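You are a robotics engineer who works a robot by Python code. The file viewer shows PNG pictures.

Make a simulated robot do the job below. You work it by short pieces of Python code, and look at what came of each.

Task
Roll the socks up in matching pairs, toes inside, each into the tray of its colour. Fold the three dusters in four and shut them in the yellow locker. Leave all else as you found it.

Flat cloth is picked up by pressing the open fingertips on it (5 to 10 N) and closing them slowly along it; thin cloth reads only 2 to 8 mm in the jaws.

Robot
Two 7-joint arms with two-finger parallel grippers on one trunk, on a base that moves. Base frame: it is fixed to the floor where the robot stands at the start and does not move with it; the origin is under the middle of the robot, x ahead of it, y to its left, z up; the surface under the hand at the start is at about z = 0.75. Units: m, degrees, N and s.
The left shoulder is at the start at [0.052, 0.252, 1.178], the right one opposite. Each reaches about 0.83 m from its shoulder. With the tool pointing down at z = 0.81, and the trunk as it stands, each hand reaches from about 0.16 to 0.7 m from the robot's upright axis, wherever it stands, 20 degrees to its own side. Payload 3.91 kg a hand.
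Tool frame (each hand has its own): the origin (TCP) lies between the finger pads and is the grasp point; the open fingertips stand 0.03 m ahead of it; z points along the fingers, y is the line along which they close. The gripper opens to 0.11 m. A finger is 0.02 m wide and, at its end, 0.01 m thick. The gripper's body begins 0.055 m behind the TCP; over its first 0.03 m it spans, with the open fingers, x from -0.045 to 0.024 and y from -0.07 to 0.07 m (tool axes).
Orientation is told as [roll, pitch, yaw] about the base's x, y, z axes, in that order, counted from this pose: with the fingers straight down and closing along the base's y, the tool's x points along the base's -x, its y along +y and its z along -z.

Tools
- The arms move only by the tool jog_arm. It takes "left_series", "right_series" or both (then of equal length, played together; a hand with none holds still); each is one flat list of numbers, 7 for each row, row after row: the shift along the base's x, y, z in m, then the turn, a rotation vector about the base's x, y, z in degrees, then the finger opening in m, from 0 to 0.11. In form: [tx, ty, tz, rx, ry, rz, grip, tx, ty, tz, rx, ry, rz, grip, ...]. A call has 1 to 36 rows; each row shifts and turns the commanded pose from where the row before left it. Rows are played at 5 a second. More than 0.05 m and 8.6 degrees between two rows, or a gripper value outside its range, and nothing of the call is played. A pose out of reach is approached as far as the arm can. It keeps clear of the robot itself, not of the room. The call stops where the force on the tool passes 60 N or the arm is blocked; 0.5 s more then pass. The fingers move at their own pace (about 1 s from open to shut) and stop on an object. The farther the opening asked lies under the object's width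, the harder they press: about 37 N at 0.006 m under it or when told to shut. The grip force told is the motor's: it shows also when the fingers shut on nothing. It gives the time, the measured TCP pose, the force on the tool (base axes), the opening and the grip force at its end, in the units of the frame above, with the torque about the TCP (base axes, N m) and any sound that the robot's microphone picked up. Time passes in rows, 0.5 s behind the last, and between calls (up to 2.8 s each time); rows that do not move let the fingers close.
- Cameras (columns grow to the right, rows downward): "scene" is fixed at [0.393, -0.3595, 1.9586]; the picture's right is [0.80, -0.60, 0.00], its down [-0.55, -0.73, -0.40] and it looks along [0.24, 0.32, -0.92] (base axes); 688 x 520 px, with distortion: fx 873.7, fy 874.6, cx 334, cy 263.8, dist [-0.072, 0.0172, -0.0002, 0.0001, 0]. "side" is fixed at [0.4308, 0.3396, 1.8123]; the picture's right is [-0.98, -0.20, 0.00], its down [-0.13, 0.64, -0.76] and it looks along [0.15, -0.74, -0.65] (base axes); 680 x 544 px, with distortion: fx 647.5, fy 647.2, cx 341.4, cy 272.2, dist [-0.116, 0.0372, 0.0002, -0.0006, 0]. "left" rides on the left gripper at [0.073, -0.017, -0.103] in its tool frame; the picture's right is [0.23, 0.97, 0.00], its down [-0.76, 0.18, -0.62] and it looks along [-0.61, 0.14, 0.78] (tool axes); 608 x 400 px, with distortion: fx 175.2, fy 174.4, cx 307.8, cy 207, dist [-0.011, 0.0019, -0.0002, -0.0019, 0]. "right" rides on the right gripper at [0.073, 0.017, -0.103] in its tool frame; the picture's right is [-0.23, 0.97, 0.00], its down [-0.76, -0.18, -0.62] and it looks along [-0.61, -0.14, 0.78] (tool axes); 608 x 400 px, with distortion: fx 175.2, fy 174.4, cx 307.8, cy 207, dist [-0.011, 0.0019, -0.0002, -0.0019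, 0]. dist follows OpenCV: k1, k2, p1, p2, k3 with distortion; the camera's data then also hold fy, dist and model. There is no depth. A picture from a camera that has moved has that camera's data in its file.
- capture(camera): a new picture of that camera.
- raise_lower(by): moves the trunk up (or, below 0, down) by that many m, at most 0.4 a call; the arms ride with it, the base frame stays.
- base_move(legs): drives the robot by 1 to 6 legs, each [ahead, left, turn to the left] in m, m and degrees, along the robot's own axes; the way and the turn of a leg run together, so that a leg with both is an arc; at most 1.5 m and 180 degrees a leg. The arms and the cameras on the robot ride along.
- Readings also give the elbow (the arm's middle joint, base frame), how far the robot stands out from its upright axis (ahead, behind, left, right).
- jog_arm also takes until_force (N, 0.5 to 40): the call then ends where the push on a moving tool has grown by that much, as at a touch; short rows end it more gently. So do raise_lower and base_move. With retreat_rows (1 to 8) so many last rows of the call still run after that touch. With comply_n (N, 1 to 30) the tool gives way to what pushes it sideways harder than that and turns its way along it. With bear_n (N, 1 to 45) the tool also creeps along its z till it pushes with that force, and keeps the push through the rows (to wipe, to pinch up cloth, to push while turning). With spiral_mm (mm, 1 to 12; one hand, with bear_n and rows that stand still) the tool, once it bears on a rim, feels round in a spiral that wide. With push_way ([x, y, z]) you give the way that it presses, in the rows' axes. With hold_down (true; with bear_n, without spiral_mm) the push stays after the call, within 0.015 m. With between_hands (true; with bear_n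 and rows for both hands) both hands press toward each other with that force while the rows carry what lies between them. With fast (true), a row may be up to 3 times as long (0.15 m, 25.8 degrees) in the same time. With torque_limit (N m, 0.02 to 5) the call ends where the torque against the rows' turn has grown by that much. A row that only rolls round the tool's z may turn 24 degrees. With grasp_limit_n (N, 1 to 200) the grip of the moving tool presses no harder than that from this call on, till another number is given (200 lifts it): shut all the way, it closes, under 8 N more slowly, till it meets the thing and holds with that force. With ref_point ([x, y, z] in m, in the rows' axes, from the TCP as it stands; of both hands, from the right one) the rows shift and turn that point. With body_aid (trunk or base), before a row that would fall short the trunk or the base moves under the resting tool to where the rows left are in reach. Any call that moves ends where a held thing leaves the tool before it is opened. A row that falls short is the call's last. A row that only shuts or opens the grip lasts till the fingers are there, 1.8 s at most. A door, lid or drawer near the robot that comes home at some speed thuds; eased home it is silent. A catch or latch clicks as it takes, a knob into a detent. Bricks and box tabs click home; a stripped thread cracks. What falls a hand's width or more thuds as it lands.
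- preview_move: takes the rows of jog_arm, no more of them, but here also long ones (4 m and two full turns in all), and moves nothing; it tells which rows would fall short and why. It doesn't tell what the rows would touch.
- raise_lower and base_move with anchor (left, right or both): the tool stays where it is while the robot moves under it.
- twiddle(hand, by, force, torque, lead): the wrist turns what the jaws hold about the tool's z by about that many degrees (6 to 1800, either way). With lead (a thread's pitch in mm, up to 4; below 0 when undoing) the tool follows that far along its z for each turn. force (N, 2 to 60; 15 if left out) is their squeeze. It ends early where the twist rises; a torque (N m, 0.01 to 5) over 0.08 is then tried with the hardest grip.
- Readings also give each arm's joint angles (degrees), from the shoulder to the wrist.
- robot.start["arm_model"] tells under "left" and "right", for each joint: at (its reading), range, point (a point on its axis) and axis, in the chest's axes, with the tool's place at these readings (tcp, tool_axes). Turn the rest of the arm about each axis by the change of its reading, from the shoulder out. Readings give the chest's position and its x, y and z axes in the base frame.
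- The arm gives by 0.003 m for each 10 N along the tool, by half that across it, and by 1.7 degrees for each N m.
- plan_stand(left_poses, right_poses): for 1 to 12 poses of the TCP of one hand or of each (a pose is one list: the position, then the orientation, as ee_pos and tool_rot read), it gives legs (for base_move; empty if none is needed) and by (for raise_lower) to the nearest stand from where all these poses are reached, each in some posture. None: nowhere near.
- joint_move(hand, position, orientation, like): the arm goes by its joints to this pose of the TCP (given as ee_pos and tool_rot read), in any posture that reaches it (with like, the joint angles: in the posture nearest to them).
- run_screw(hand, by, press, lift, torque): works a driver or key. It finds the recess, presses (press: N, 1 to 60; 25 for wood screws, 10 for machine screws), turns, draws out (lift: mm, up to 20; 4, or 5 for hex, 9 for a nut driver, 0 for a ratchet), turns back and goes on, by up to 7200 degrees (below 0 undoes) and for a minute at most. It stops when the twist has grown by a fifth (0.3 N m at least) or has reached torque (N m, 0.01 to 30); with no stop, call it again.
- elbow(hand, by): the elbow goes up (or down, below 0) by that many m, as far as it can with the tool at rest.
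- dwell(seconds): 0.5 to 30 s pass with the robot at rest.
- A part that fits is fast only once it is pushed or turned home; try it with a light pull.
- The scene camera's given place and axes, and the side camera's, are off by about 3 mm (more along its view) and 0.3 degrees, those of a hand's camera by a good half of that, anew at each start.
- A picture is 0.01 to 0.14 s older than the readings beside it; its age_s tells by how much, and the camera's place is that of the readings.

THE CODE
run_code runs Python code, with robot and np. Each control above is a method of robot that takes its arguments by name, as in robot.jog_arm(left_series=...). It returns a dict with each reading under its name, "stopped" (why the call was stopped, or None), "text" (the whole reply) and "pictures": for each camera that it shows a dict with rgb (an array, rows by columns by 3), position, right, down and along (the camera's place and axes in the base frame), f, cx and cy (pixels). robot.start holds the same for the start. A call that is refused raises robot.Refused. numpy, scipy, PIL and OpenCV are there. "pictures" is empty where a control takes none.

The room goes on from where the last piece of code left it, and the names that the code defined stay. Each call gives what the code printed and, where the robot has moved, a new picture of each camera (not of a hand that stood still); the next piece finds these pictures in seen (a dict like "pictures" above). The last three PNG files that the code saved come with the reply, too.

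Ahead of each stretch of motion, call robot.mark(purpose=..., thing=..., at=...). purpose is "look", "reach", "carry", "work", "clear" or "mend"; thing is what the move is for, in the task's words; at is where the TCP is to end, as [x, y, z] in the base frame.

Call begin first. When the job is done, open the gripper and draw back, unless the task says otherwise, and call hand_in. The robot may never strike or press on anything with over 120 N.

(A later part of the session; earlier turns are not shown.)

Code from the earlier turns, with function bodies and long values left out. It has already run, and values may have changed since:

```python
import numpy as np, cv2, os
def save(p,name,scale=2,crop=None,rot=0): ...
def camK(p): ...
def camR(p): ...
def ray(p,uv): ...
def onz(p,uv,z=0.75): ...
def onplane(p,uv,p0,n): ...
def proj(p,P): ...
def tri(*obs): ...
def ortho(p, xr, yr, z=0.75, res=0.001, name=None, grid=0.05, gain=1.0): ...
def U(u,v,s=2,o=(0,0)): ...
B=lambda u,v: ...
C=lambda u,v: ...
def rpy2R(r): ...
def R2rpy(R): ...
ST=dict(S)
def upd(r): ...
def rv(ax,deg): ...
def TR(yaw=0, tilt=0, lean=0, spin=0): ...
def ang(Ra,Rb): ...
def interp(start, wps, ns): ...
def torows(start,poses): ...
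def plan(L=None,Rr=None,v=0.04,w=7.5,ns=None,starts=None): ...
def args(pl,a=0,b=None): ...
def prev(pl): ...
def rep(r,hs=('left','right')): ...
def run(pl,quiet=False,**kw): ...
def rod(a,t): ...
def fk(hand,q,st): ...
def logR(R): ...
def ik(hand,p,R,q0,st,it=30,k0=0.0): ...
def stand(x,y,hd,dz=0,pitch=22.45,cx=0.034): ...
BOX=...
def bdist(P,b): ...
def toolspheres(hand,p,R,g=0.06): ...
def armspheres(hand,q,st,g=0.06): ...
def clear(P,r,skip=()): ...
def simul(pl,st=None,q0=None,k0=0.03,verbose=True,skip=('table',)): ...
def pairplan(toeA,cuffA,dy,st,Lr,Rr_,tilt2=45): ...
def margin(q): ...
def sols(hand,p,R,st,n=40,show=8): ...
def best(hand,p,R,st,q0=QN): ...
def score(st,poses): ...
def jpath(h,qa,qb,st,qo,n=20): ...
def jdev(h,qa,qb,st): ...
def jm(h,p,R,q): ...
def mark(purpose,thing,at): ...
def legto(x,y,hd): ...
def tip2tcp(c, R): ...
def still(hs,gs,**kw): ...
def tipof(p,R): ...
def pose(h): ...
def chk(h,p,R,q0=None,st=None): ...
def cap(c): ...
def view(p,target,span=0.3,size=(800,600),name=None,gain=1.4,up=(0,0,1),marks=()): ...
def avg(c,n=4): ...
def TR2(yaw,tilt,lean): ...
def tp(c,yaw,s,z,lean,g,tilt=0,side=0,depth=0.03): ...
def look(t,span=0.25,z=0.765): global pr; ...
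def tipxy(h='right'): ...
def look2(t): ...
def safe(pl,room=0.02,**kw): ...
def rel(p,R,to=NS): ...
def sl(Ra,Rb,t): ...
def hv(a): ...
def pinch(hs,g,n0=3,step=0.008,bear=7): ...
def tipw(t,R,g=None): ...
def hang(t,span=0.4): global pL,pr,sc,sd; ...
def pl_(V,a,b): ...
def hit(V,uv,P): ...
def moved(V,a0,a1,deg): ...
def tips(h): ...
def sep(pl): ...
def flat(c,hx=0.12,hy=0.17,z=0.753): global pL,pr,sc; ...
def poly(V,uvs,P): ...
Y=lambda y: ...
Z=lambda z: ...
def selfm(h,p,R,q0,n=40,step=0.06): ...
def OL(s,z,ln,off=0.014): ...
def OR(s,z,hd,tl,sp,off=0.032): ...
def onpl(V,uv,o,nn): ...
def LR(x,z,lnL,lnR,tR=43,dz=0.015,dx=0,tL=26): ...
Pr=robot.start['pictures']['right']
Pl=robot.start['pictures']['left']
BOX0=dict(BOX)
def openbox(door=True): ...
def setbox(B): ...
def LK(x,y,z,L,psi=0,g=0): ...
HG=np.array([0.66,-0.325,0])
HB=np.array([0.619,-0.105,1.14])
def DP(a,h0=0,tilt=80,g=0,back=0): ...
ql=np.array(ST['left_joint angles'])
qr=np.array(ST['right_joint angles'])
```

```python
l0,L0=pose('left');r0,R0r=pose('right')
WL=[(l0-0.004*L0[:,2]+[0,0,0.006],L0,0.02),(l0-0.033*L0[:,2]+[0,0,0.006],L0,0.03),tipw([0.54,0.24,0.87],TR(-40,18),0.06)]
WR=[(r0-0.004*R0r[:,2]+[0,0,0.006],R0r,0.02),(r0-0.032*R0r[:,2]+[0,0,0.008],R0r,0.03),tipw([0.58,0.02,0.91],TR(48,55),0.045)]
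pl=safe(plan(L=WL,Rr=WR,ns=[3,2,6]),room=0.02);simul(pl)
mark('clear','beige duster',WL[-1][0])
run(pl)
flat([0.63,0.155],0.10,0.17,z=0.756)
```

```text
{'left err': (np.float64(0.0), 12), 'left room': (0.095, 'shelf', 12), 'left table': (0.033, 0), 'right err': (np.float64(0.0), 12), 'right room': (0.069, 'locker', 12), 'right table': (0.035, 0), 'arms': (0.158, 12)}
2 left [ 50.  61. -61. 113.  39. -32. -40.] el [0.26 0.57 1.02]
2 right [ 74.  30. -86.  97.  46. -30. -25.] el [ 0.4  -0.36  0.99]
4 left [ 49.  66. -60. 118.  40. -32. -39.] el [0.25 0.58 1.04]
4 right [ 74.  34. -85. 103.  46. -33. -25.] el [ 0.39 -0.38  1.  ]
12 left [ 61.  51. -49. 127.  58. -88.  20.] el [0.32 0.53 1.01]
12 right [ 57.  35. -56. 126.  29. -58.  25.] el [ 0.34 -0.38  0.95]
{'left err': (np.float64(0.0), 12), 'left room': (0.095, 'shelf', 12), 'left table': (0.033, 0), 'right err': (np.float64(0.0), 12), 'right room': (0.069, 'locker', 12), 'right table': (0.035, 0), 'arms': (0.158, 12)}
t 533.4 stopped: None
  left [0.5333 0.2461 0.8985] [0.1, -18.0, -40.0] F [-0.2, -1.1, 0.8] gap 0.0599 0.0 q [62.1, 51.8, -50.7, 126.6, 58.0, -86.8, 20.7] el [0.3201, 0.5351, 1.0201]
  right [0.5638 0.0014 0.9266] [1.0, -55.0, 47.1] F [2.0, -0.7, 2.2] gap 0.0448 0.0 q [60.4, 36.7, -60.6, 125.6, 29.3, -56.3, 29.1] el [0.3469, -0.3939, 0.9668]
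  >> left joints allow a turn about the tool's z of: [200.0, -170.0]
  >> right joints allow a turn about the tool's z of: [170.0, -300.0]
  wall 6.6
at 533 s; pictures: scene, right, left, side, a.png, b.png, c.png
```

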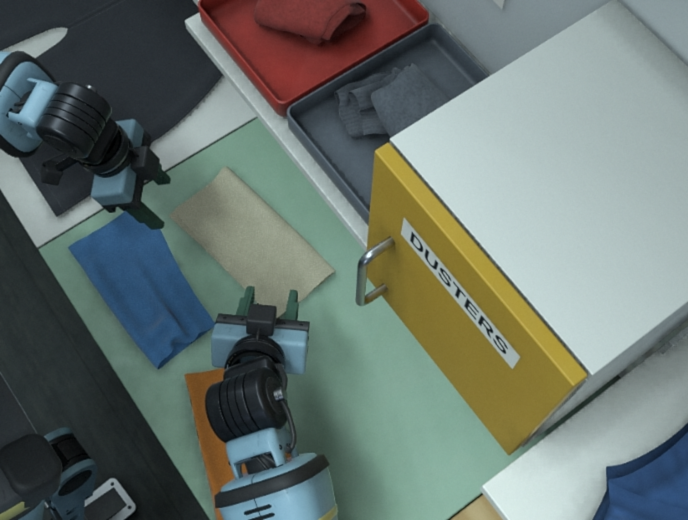

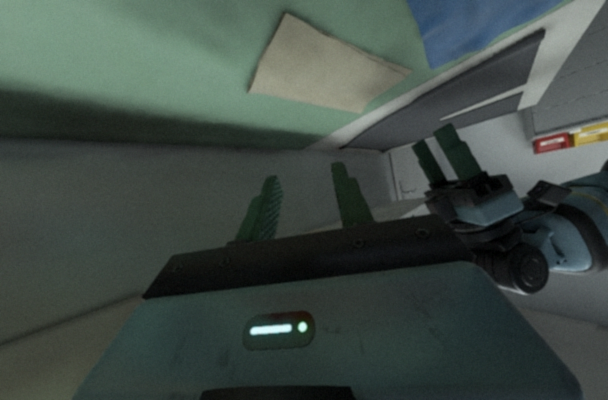

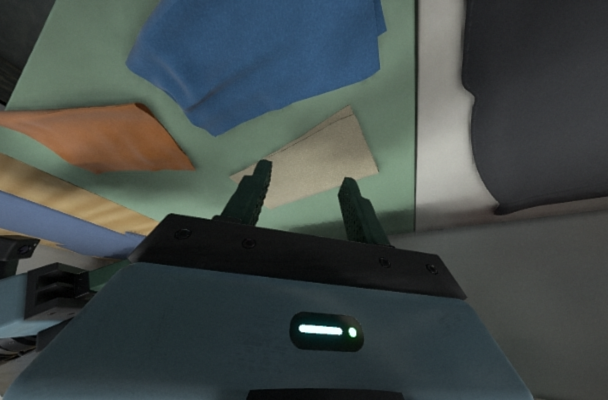

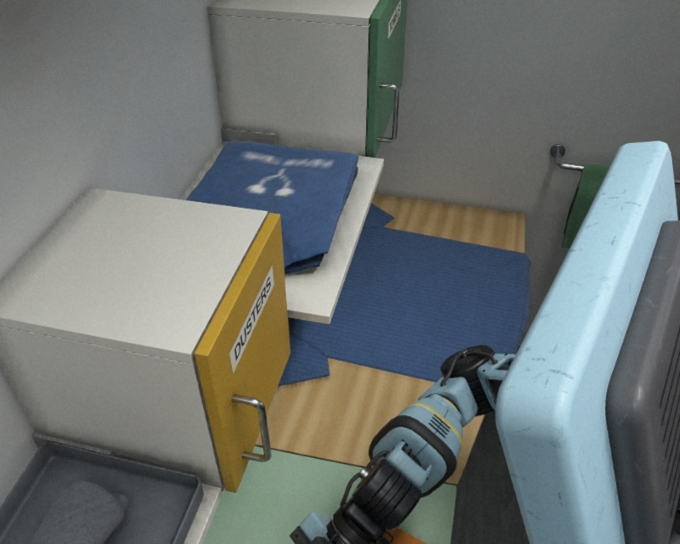

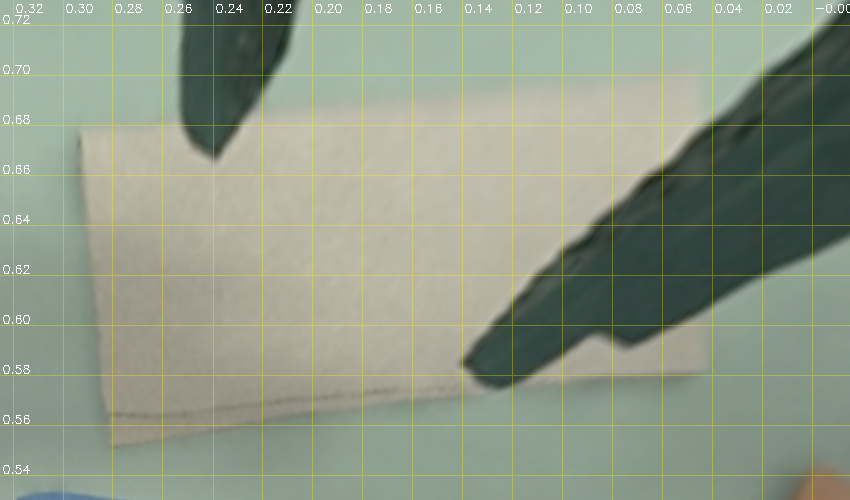

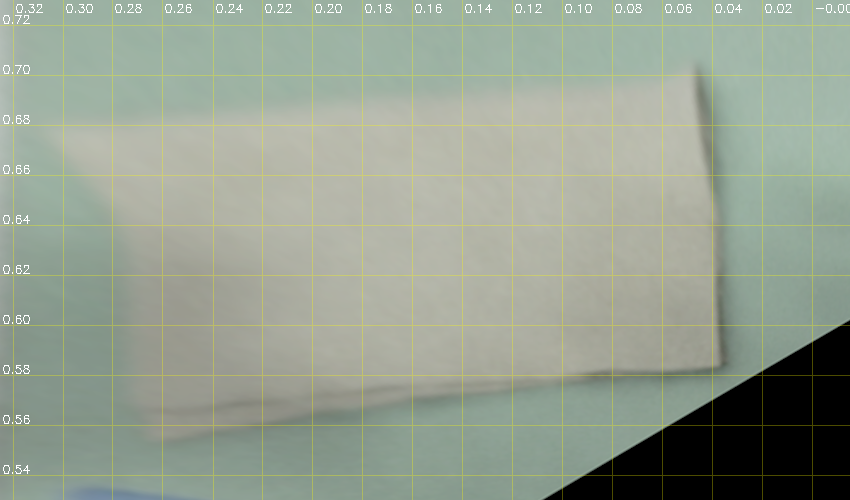

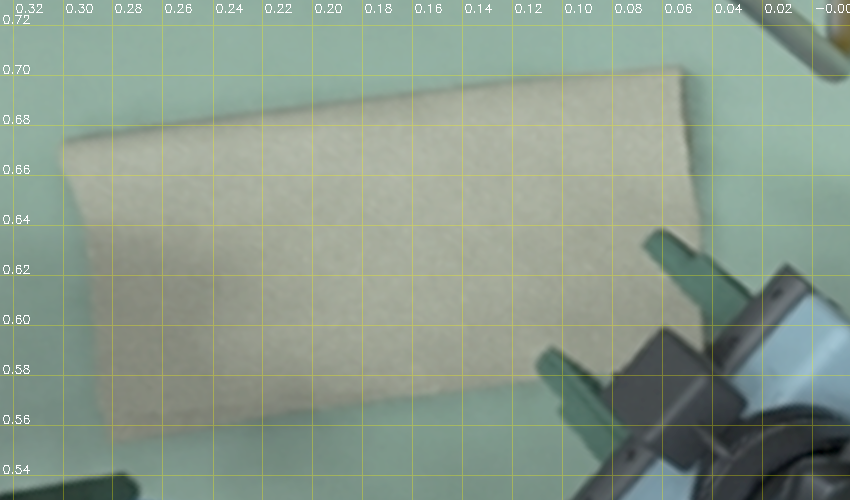

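```python
leg=legto(0.0,-0.135,-12);print(leg)
mark('reach','yellow locker, door handle',[0.604,-0.108,1.143])
r=upd(robot.base_move(legs=[leg]));rep(r);print(ST['robot x, y, heading'],ST['chest position'],ST['stands out'])
sc=avg('scene',4);sd=avg('side',4)
Vh1=view(sc,[0.64,-0.2,1.2],0.42,size=(900,800),gain=1.2,name='a.png')
Vh2=view(sd,[0.64,-0.2,1.2],0.42,size=(900,800),gain=1.4,name='b.png')
```

```text
[-0.09005354354399923, -0.18158944359086288, -11.7]
t 535.7 stopped: None
  left [ 0.4611 -0.0174  0.8982] [0.1, -18.1, -52.1] F [-0.5, -0.9, 0.8] gap 0.0599 0.1 q [62.1, 51.9, -50.7, 126.6, 58.0, -86.6, 20.6] el [0.3109, 0.3101, 1.0202]
  right [ 0.4398 -0.2631  0.9261] [0.8, -55.0, 35.5] F [1.8, -1.2, 1.8] gap 0.0448 0.1 q [60.3, 36.8, -60.6, 125.6, 29.2, -56.1, 28.9] el [0.146, -0.6049, 0.9671]
[0.004, -0.135, -11.6] [0.0358, -0.142, 1.1872] [0.5, 0.28, 0.57, 0.51]
at 536 s; pictures: scene, right, left, side, a.png, b.png
```

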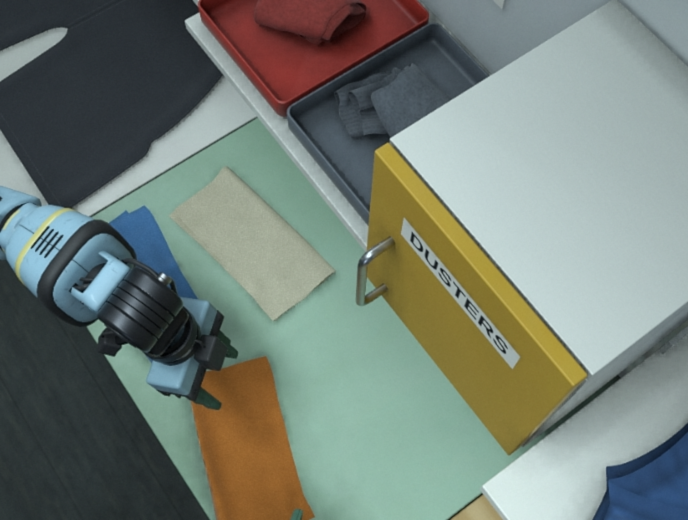

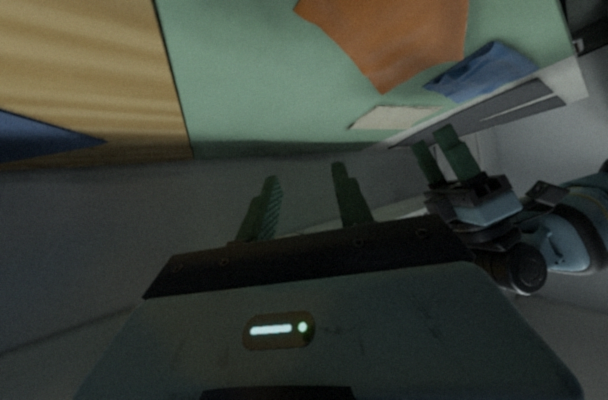

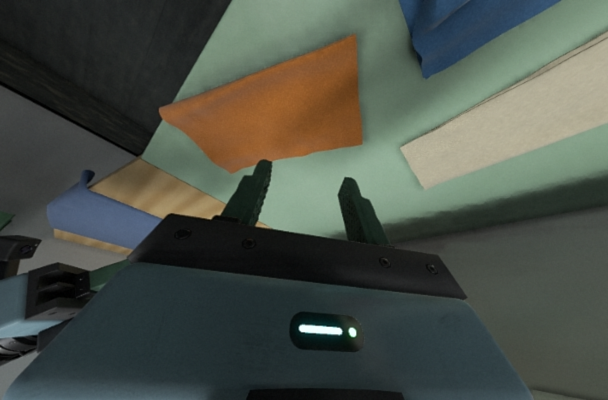

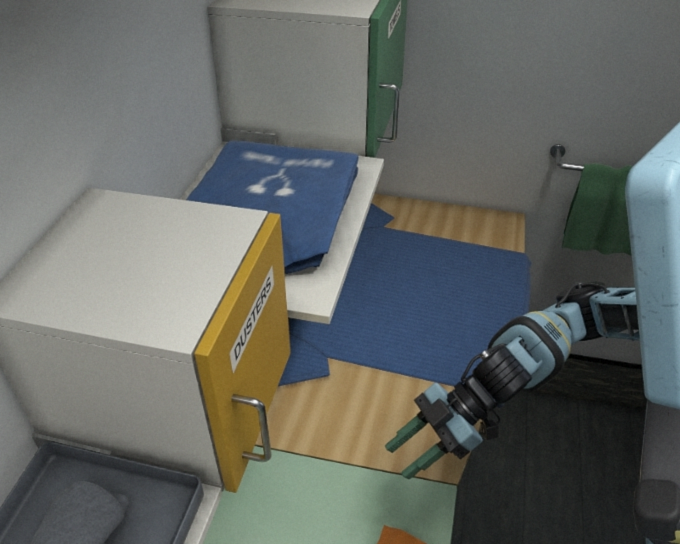

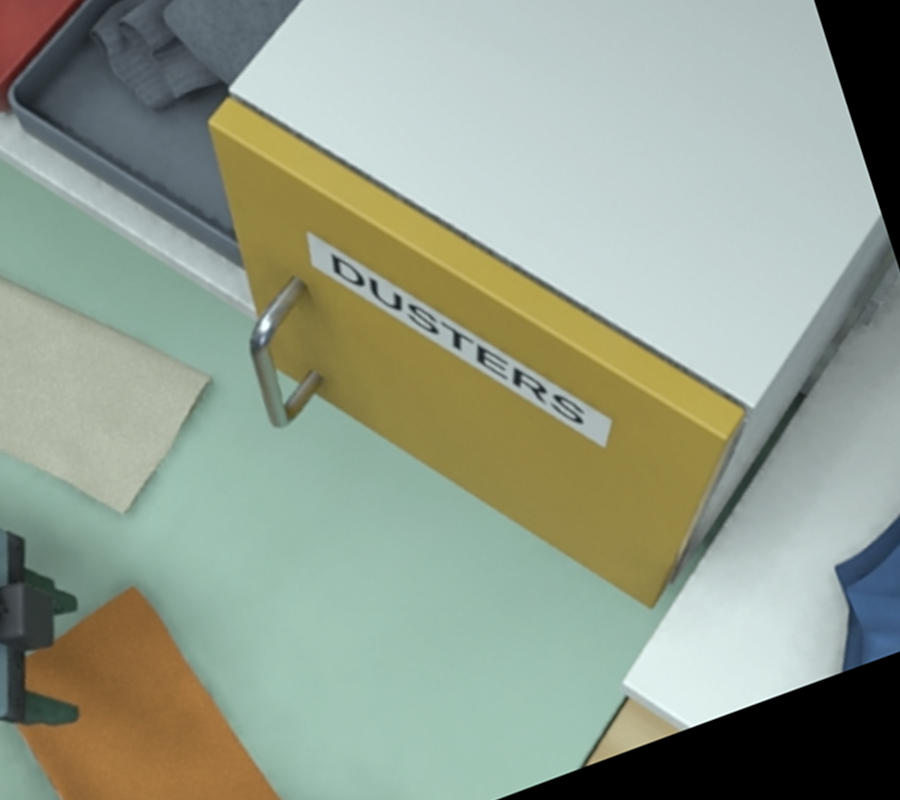

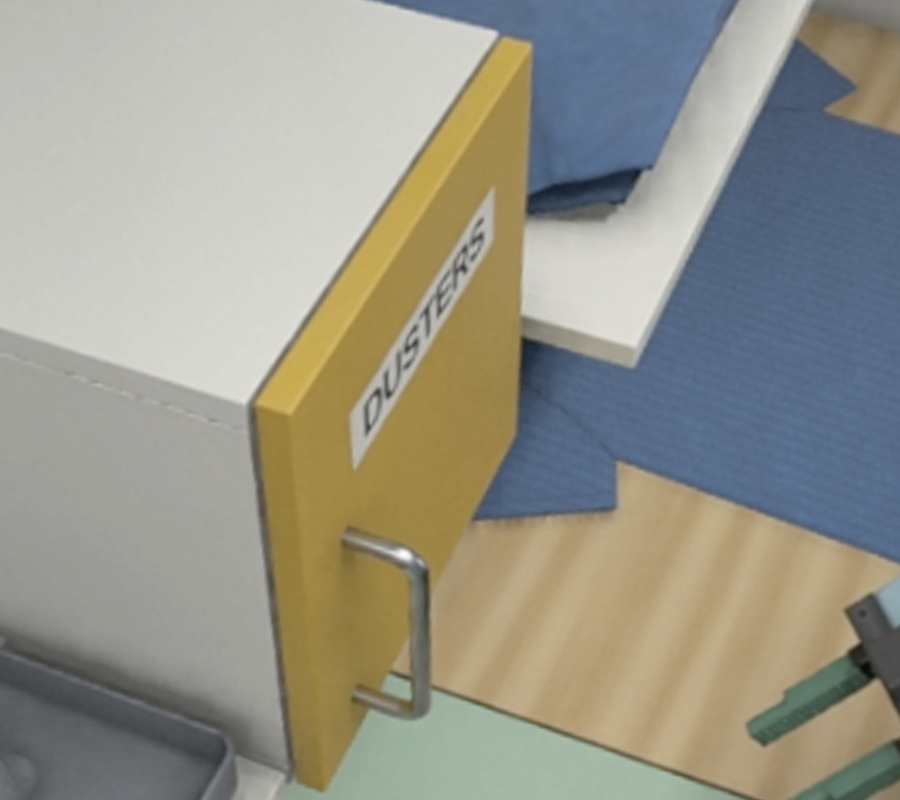

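```python
P={'door top left front':((209,122),(291,414)),'door top left back':((229,99),(258,404)),'door top right front':((726,441),(531,44)),'door top right back':((744,410),(502,38)),'door bottom right front':((652,607),(517,437)),'handle top':((260,342),(417,566)),'handle bottom':((279,420),(420,710)),'post top':((300,286),(345,539)),'shelf corner':((625,683),(638,348)),'box top left':((229,91),(247,403))}
for k,(a,b) in P.items(): print(k,tri((Vh1,a),(Vh2,b)))
pL=avg('left',4);sc=avg('scene',3)
ortho(pL,(0.30,0.58),(-0.28,0.10),z=0.755,res=0.0004,grid=0.02,gain=1.5,name='a.png');
```

```text
door top left front (array([ 0.6536, -0.0703,  1.3148]), [0.0004, 0.0004])
door top left back (array([ 0.6674, -0.0708,  1.3145]), [0.0004, 0.0004])
door top right front (array([ 0.6473, -0.3245,  1.3152]), [0.0006, 0.0006])
door top right back (array([ 0.6619, -0.3241,  1.3154]), [0.0001, 0.0001])
door bottom right front (array([ 0.6478, -0.3233,  1.0453]), [0.0012, 0.0012])
handle top (array([ 0.6184, -0.1069,  1.195 ]), [0.0009, 0.0009])
handle bottom (array([ 0.6183, -0.1056,  1.0864]), [0.0004, 0.0004])
post top (array([ 0.6521, -0.1071,  1.198 ]), [0.0011, 0.0011])
shelf corner (array([ 0.5852, -0.3347,  1.1292]), [0.001, 0.001])
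box top left (array([ 0.6707, -0.0688,  1.3154]), [0.0008, 0.0008])
at 536 s; pictures: a.png
```

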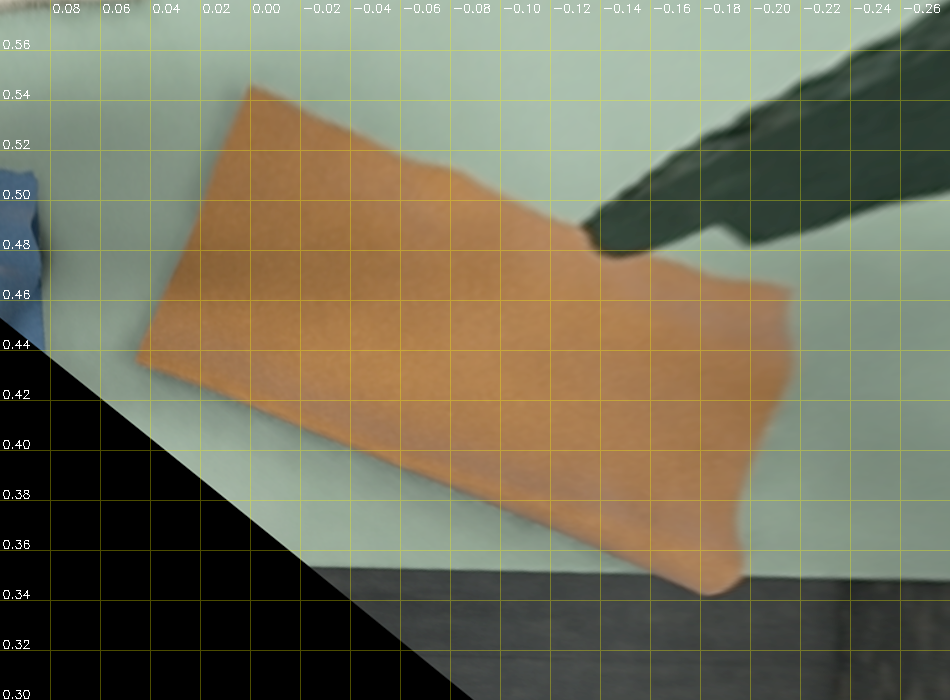

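```python
HG=np.array([0.663,-0.326,0]);HB=np.array([0.618,-0.1075,1.14])
def DP(a,h0=10,tilt=80,g=0,back=0):
    Q=rv([0,0,1],a);R=Q@TR(h0,tilt);return tipw(HG+Q@(HB-HG)+(0.015-back)*R[:,2],R,g)
WR=[tipw([0.525,-0.16,1.06],TR(20,70),0.045),DP(0,g=0.045,back=0.045)]
pl=plan(Rr=WR,ns=[5,4]);simul(pl)
pl=safe(pl,room=0.012)
mark('reach','yellow locker, door handle',DP(0)[0])
run(pl)
pr=avg('right',4);sc=avg('scene',2);sd=avg('side',2)
Vh3=view(pr,HB,0.16,size=(700,700),gain=1.6,name='a.png',marks=[HB,[0.618,-0.1075,1.086]])
Vh1=view(sc,HB,0.2,size=(700,700),gain=1.4,name='b.png')
```

```text
4 right [ 69.   9. -58. 121.   5. -78.  43.] el [ 0.24 -0.47  0.96]
8 right [ 79.  -6. -58. 103. -10. -78.  48.] el [ 0.29 -0.39  1.01]
{'right err': (np.float64(0.0), 8), 'right room': (0.047, 'handle', 8), 'right table': (0.177, 4), 'arms': (0.068, 7)}
{'right err': (np.float64(0.0), 8), 'right room': (0.047, 'handle', 8), 'right table': (0.177, 4), 'arms': (0.068, 7)}
t 538.0 stopped: None
  right [ 0.5593 -0.1183  1.1511] [-0.3, -80.1, 10.3] F [1.3, -1.1, 1.5] gap 0.0448 0.0 q [79.3, -5.7, -58.6, 103.1, -9.1, -77.9, 49.1] el [0.2911, -0.3951, 1.0139]
  >> right joints allow a turn about the tool's z of: [50.0, -240.0]
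  wall 2.2
at 538 s; pictures: scene, right, side, a.png, b.png
```

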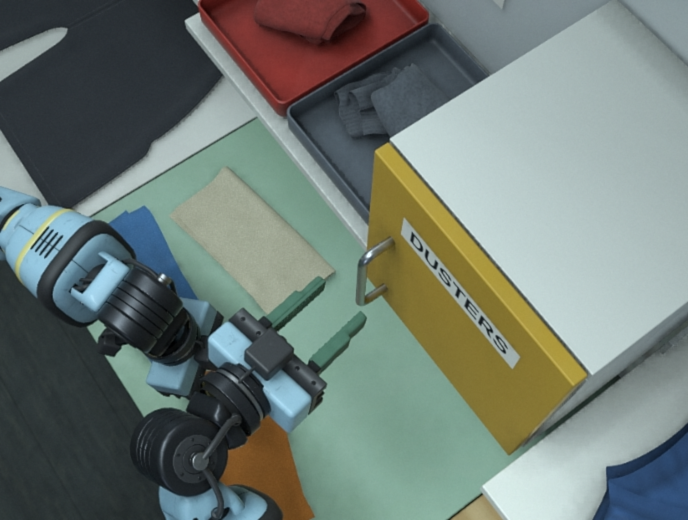

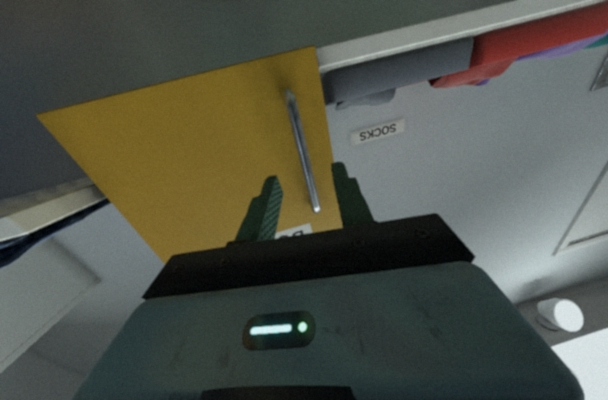

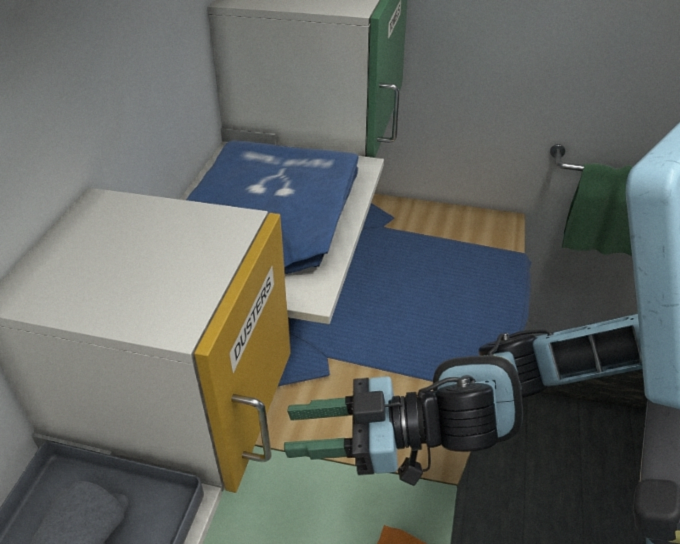

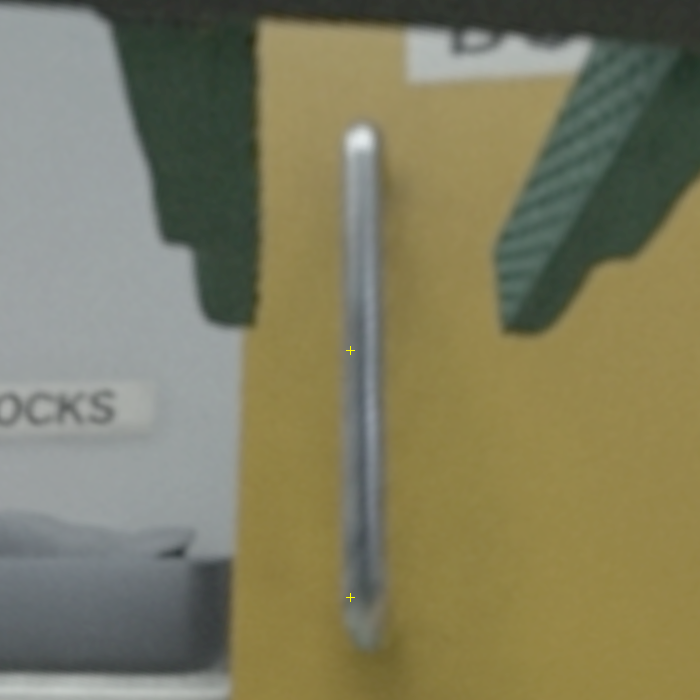

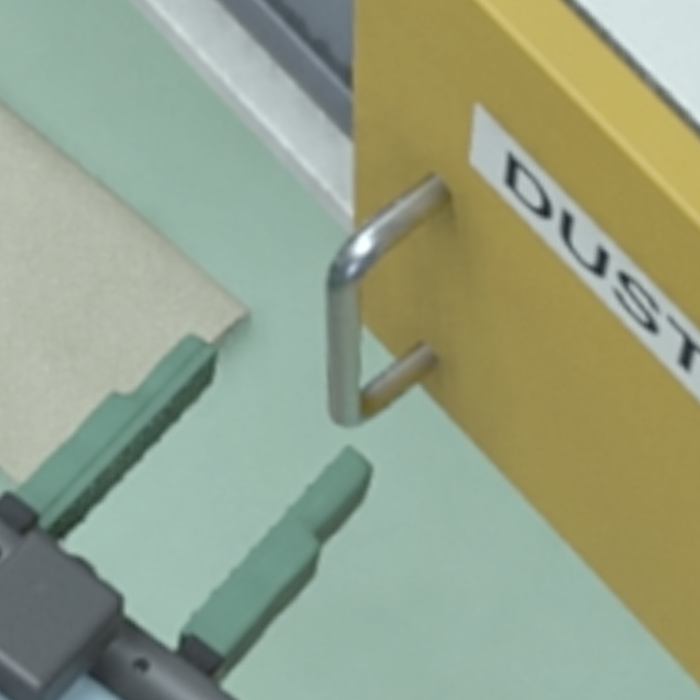

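```python
HB=np.array([0.618,-0.109,1.14]);HG=np.array([0.663,-0.328,0])
w=DP(0,g=0.03)
run(plan(Rr=[w,(None,None,0.0),(None,None,0.0)],ns=[3,2,1]))
setbox(openbox(False))
WR=[DP(a) for a in(1.5,4,9,16,24,32,40,48,56,64,71,76,79)]
pl=plan(Rr=WR,ns=[1]*len(WR),w=8.5);print(pl['ns']);simul(pl)
r=robot.preview_move(**args(pl,0,36));print(r['text'][:300])
sc=avg('scene',2)
Vh1=view(sc,HB,0.2,size=(700,700),gain=1.4,name='b.png')
```

```text
t 539.9 stopped: None
  right [ 0.6029 -0.1107  1.1418] [-0.6, -80.1, 10.6] F [1.5, 1.5, 1.8] gap 0.0098 37.0 q [80.8, -7.9, -57.4, 92.4, -9.0, -69.8, 49.4] el [0.296, -0.3829, 1.023]
  >> right joints allow a turn about the tool's z of: [40.0, -220.0]
  wall 2.2
[1, 1, 1, 1, 1, 1, 1, 1, 1, 1, 1, 1, 1]
0 right [ 81.  -7. -57.  94.  -7. -70.  49.] el [ 0.3  -0.39  1.02]
1 right [ 80.  -5. -57.  98.  -5. -69.  48.] el [ 0.29 -0.4   1.02]
2 right [ 79.  -1. -57. 103.   0. -67.  45.] el [ 0.29 -0.42  1.01]
3 right [ 78.   5. -56. 110.   8. -64.  41.] el [ 0.28 -0.46  1.01]
4 right [ 77.  12. -55. 117.  19. -59.  37.] el [ 0.27 -0.5   1.01]
5 right [ 78.  20. -54. 121.  32. -52.  31.] el [ 0.25 -0.54  1.01]
6 right [ 79.  29. -54. 123.  47. -43.  23.] el [ 0.23 -0.58  1.03]
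7 right [ 83.  38. -57. 122.  69. -34.   8.] el [ 0.21 -0.63  1.06]
8 right [ 85.  44. -57. 120.  98. -32. -18.] el [ 0.19 -0.65  1.08]
9 right [ 80.  45. -50. 115. 118. -42. -39.] el [ 0.17 -0.65  1.06]
10 right [ 77.  44. -44. 109. 127. -54. -49.] el [ 0.17 -0.65  1.05]
11 right [ 77.  43. -41. 104. 131. -64. -53.] el [ 0.17 -0.65  1.05]
12 right [ 76.  41. -38. 100. 132. -69. -55.] el [ 0.18 -0.64  1.04]
{'right err': (np.float64(0.0), 12), 'right room': (0.062, 'lkL', 0), 'right table': (0.203, 3), 'arms': (0.074, 0)}
every row is in reach
at 540 s; pictures: scene, right, side, b.png
```

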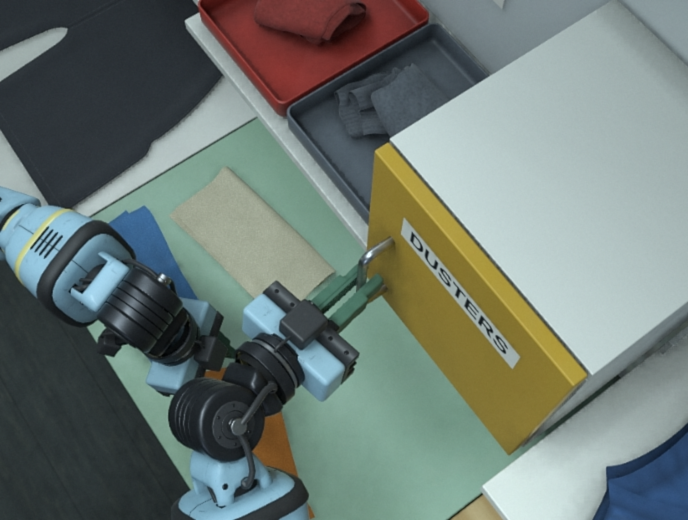

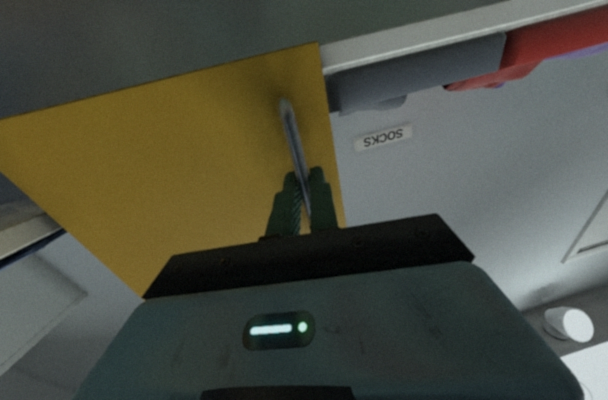

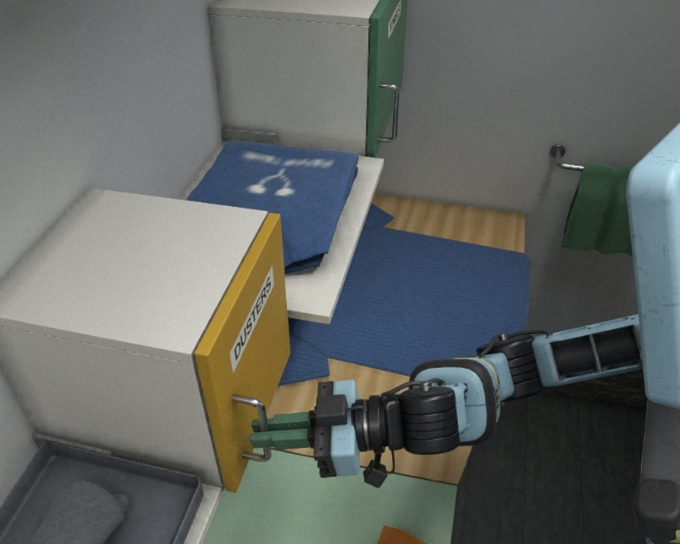

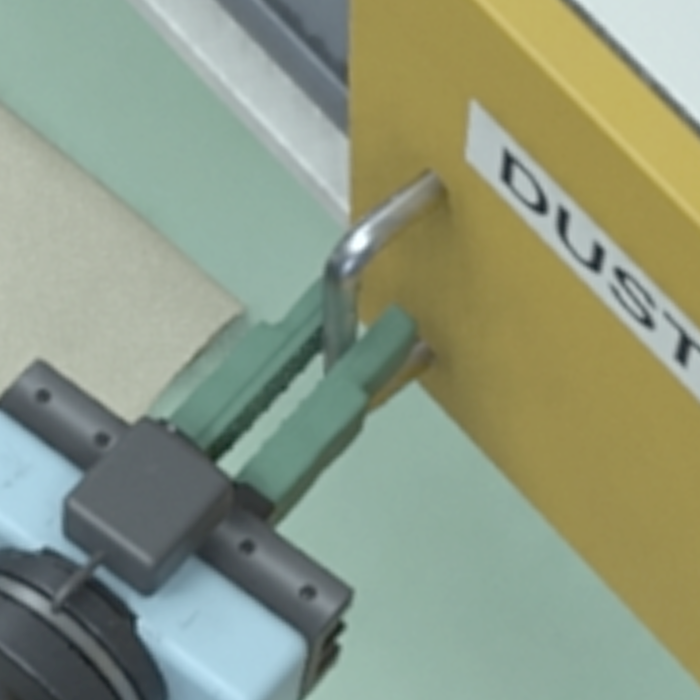

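```python
WR=[DP(a) for a in(1,2.5,5,9,15,22,29,36,43,50,57,64,70,75,78,79)]
pl=plan(Rr=WR,ns=[1]*len(WR),w=8.5)
mark('work','yellow locker, opening the door',WR[-1][0])
r=run(pl,comply_n=8)
print(WR[-1][0], R2rpy(WR[-1][1]))
sc=avg('scene',4);sd=avg('side',4)
Vh1=view(sc,[0.62,-0.22,1.15],0.42,size=(900,800),gain=1.5,name='a.png')
Vh2=view(sd,[0.62,-0.22,1.15],0.42,size=(900,800),gain=1.6,name='b.png')
```

```text
t 543.6 stopped: None
  right [ 0.425  -0.3423  1.1424] [-0.4, -79.8, 84.7] F [-1.3, -1.2, -0.6] gap 0.0098 37.0 q [74.1, 45.7, -38.5, 107.4, 130.0, -62.2, -52.0] el [0.158, -0.6559, 1.0458]
  >> right joints allow a turn about the tool's z of: [250.0, -130.0]
  wall 5.2
[ 0.43917943 -0.34515592  1.14260472] [ 1.27222187e-14 -8.00000000e+01  8.90000000e+01]
at 544 s; pictures: scene, right, side, a.png, b.png
```

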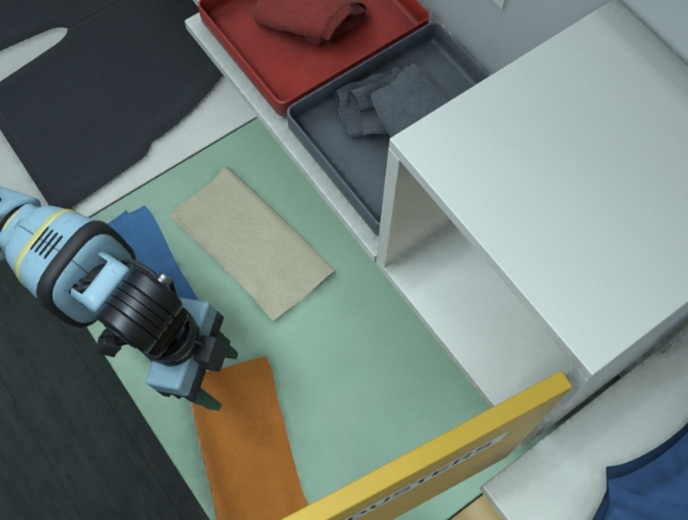

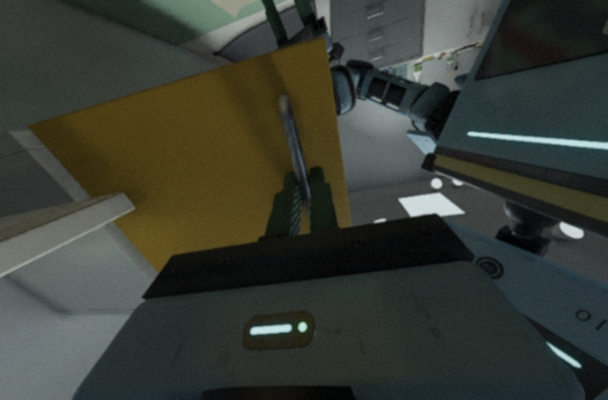

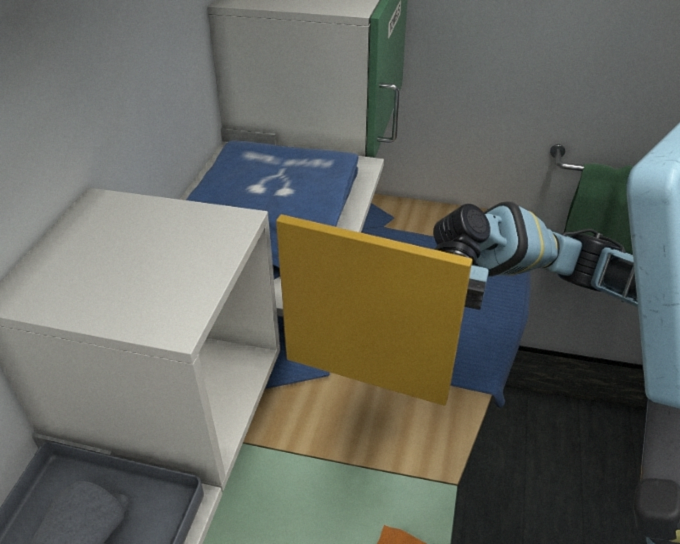

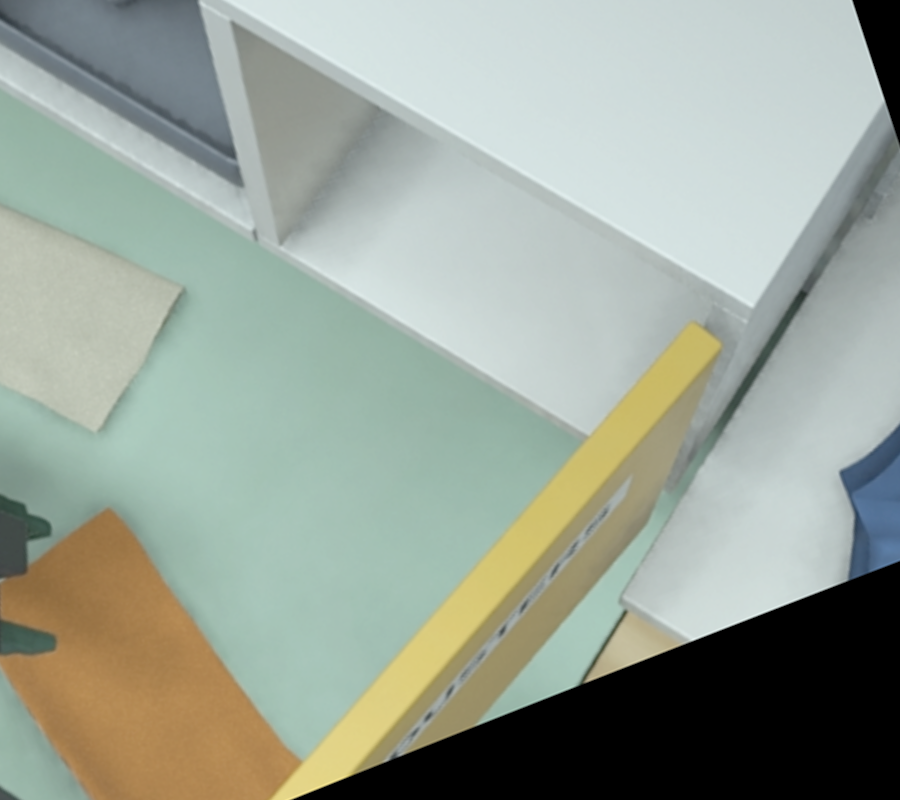

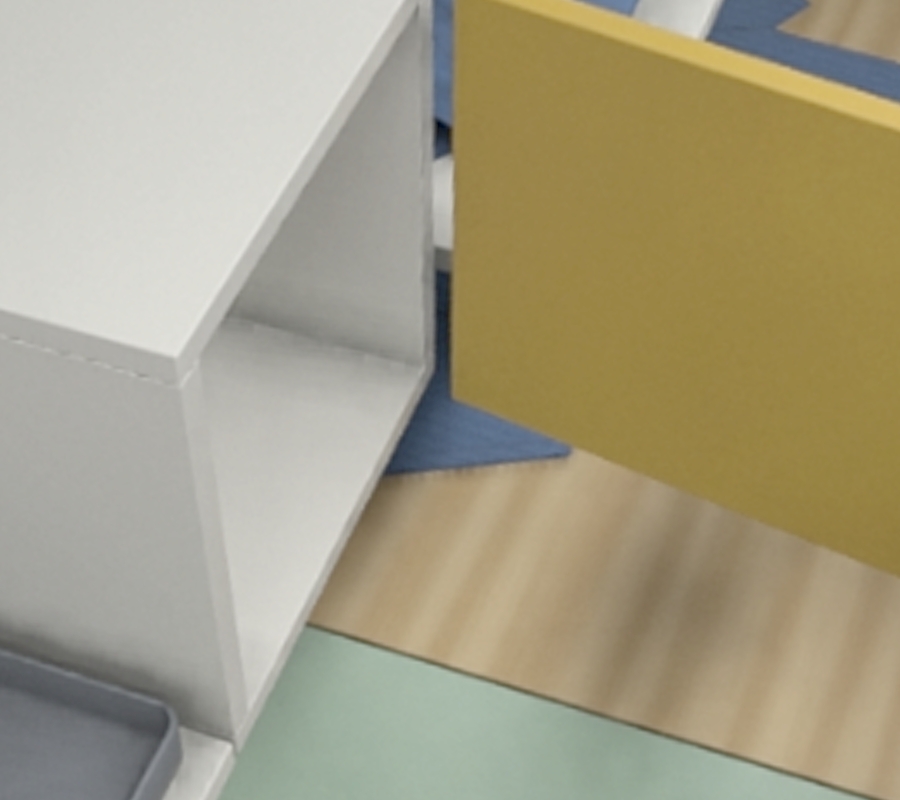

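```python
print('floor FL',tri((Vh1,(281,245)),(Vh2,(247,720))))
print('ceil FL',tri((Vh1,(231,20)),(Vh2,(199,365))))
print('floor FR',[onz(Vh2,(424,368),z).round(4) for z in(1.055,1.058)])
print('floor back along right',onz(Vh2,(232,318),1.056).round(4))
print('door',[onz(sd,uv,1.315).round(3) for uv in((279,219),(469,266),(281,214),(472,260))],[onz(sd,uv,1.045).round(3) for uv in((287,360),(447,404))])
print(onz(Vh1,(695,322),1.315),onz(Vh1,(720,345),1.315),onz(Vh1,(275,800),1.315))
print(tips('right'))
```

```text
floor FL (array([ 0.6728, -0.081 ,  1.0563]), [0.0006, 0.0006])
ceil FL (array([ 0.6716, -0.0828,  1.2966]), [0.0001, 0.0001])
floor FR [array([ 0.6679, -0.3178,  1.055 ]), array([ 0.667 , -0.3152,  1.058 ])]
floor back along right [ 0.7808 -0.3184  1.056 ]
door [array([ 0.646, -0.314,  1.315]), array([ 0.398, -0.267,  1.315]), array([ 0.646, -0.325,  1.315]), array([ 0.395, -0.279,  1.315])] [array([ 0.649, -0.309,  1.045]), array([ 0.395, -0.271,  1.045])]
[ 0.64836749 -0.31090677  1.315     ] [ 0.64522438 -0.32339243  1.315     ] [ 0.41764024 -0.27320302  1.315     ]
[ 0.4279358  -0.31292043  1.13708759]
at 544 s; pictures: none, as the robot has not moved
```

```python
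B=openbox(False)
B['lkL']=([0.669,-0.084,1.04],[1,-0.068,1.32]);B['lkR']=([0.666,-0.33,1.04],[1,-0.315,1.32])
B['lkF']=([0.667,-0.327,1.04],[1,-0.068,1.057]);B['lkC']=([0.667,-0.327,1.296],[1,-0.068,1.32])
for i,(xa,xb) in enumerate(((0.394,0.46),(0.46,0.52),(0.52,0.58),(0.58,0.65))):
    yi=-0.268-(xa-0.396)*0.171
    B['door%d'%i]=([xa,yi-0.026,1.04],[xb,yi,1.32])
setbox(B);BOXO=dict(B)
cO=np.array([0.4515,-0.091]);Rp=TR(-21.5,0)
WL=[tipw([0.456,-0.07,0.815],TR(-27,5),0.058),tipw([cO[0],cO[1],0.761],Rp,0.058)]
pl=safe(plan(L=WL,ns=[4,4]));simul(pl)
mark('reach','orange duster, middle',WL[-1][0])
run(pl)
pL=avg('left',4)
ortho(pL,(0.32,0.58),(-0.26,0.08),z=0.755,res=0.0004,grid=0.02,gain=1.5,name='a.png');
```

```text
{'left err': (np.float64(0.0), 7), 'left room': (0.131, 'door0', 7), 'left table': (0.096, 7), 'arms': (0.23, 5)}
3 left [ 66.  36. -61. 114.  52. -99.  49.] el [0.34 0.23 0.99]
7 left [ 67.  31. -67. 104.  52. -95.  54.] el [0.35 0.2  0.97]
{'left err': (np.float64(0.0), 7), 'left room': (0.131, 'door0', 7), 'left table': (0.096, 7), 'arms': (0.23, 5)}
t 546.2 stopped: None
  left [ 0.4521 -0.091   0.7915] [0.1, 0.1, -21.6] F [0.4, -0.2, 1.1] gap 0.0568 0.0 q [60.9, 28.4, -59.1, 103.6, 47.5, -99.5, 49.3] el [0.331, 0.1909, 0.951]
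  >> left joints allow a turn about the tool's z of: [240.0, -140.0]
  wall 3.9
at 546 s; pictures: scene, left, side, a.png
```

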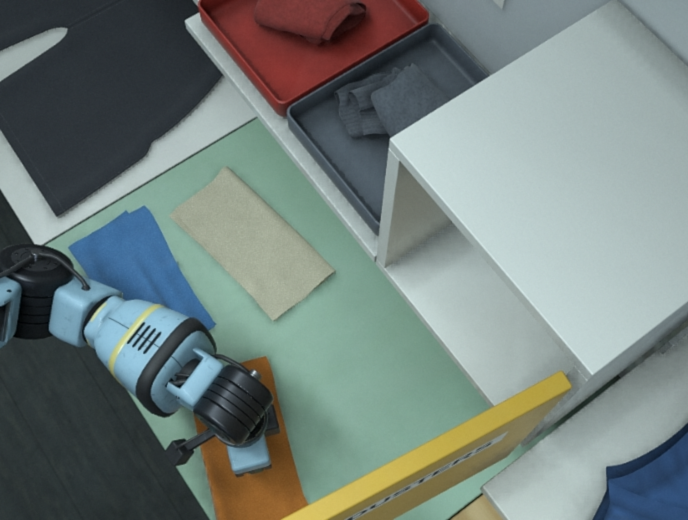

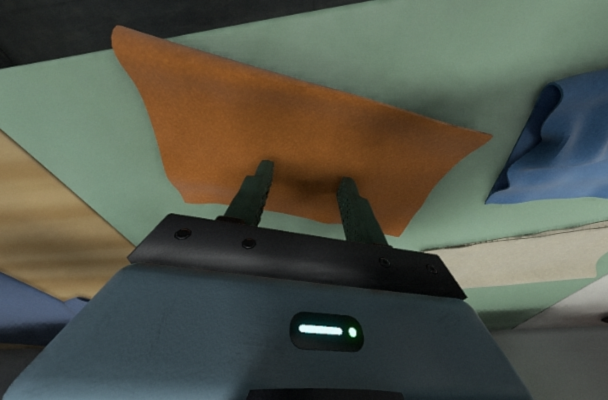

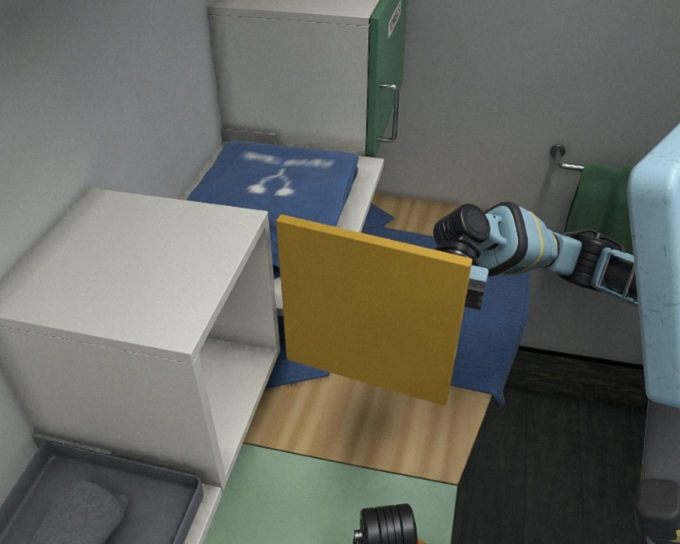

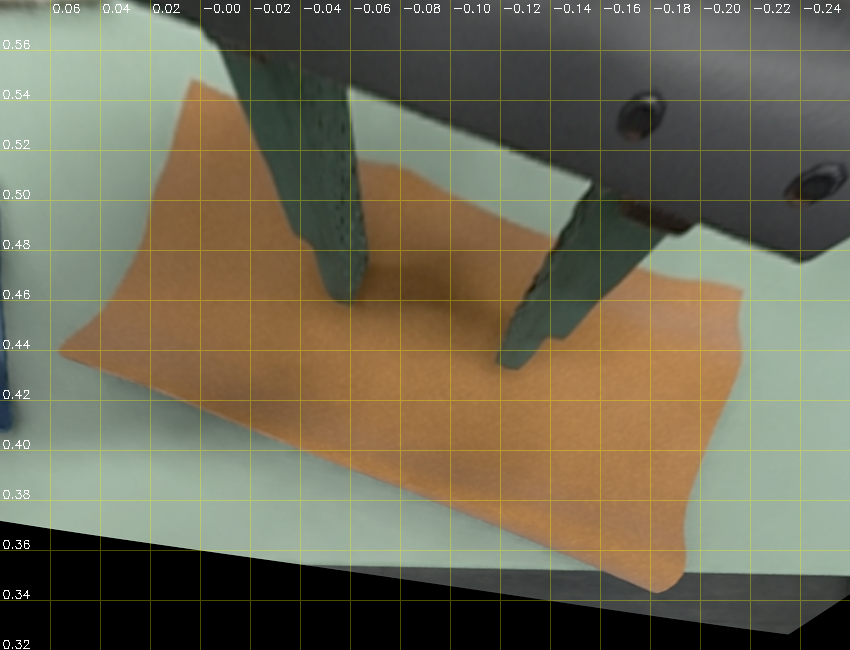

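```python
mark('work','orange duster, second fold',pose('left')[0])
pinch(('left',),0.058,n0=4,step=0.007)
pL=avg('left',4);sc=avg('scene',2)
Va=view(pL,[0.45,-0.09,0.76],0.3,size=(900,600),gain=1.6,name='a.png')
ortho(pL,(0.32,0.58),(-0.26,0.08),z=0.755,res=0.0004,grid=0.02,gain=1.5,name='b.png');
```

```text
t 550.9 stopped: None
  left [ 0.4523 -0.0911  0.7812] [0.1, 0.0, -21.4] F [-1.4, -0.2, 7.5] gap 0.0045 30.1 q [60.2, 28.2, -59.4, 102.4, 46.5, -98.2, 48.8] el [0.3279, 0.1898, 0.948]
  >> left joints allow a turn about the tool's z of: [240.0, -170.0]
  wall 20.5
at 551 s; pictures: scene, left, side, a.png, b.png
```

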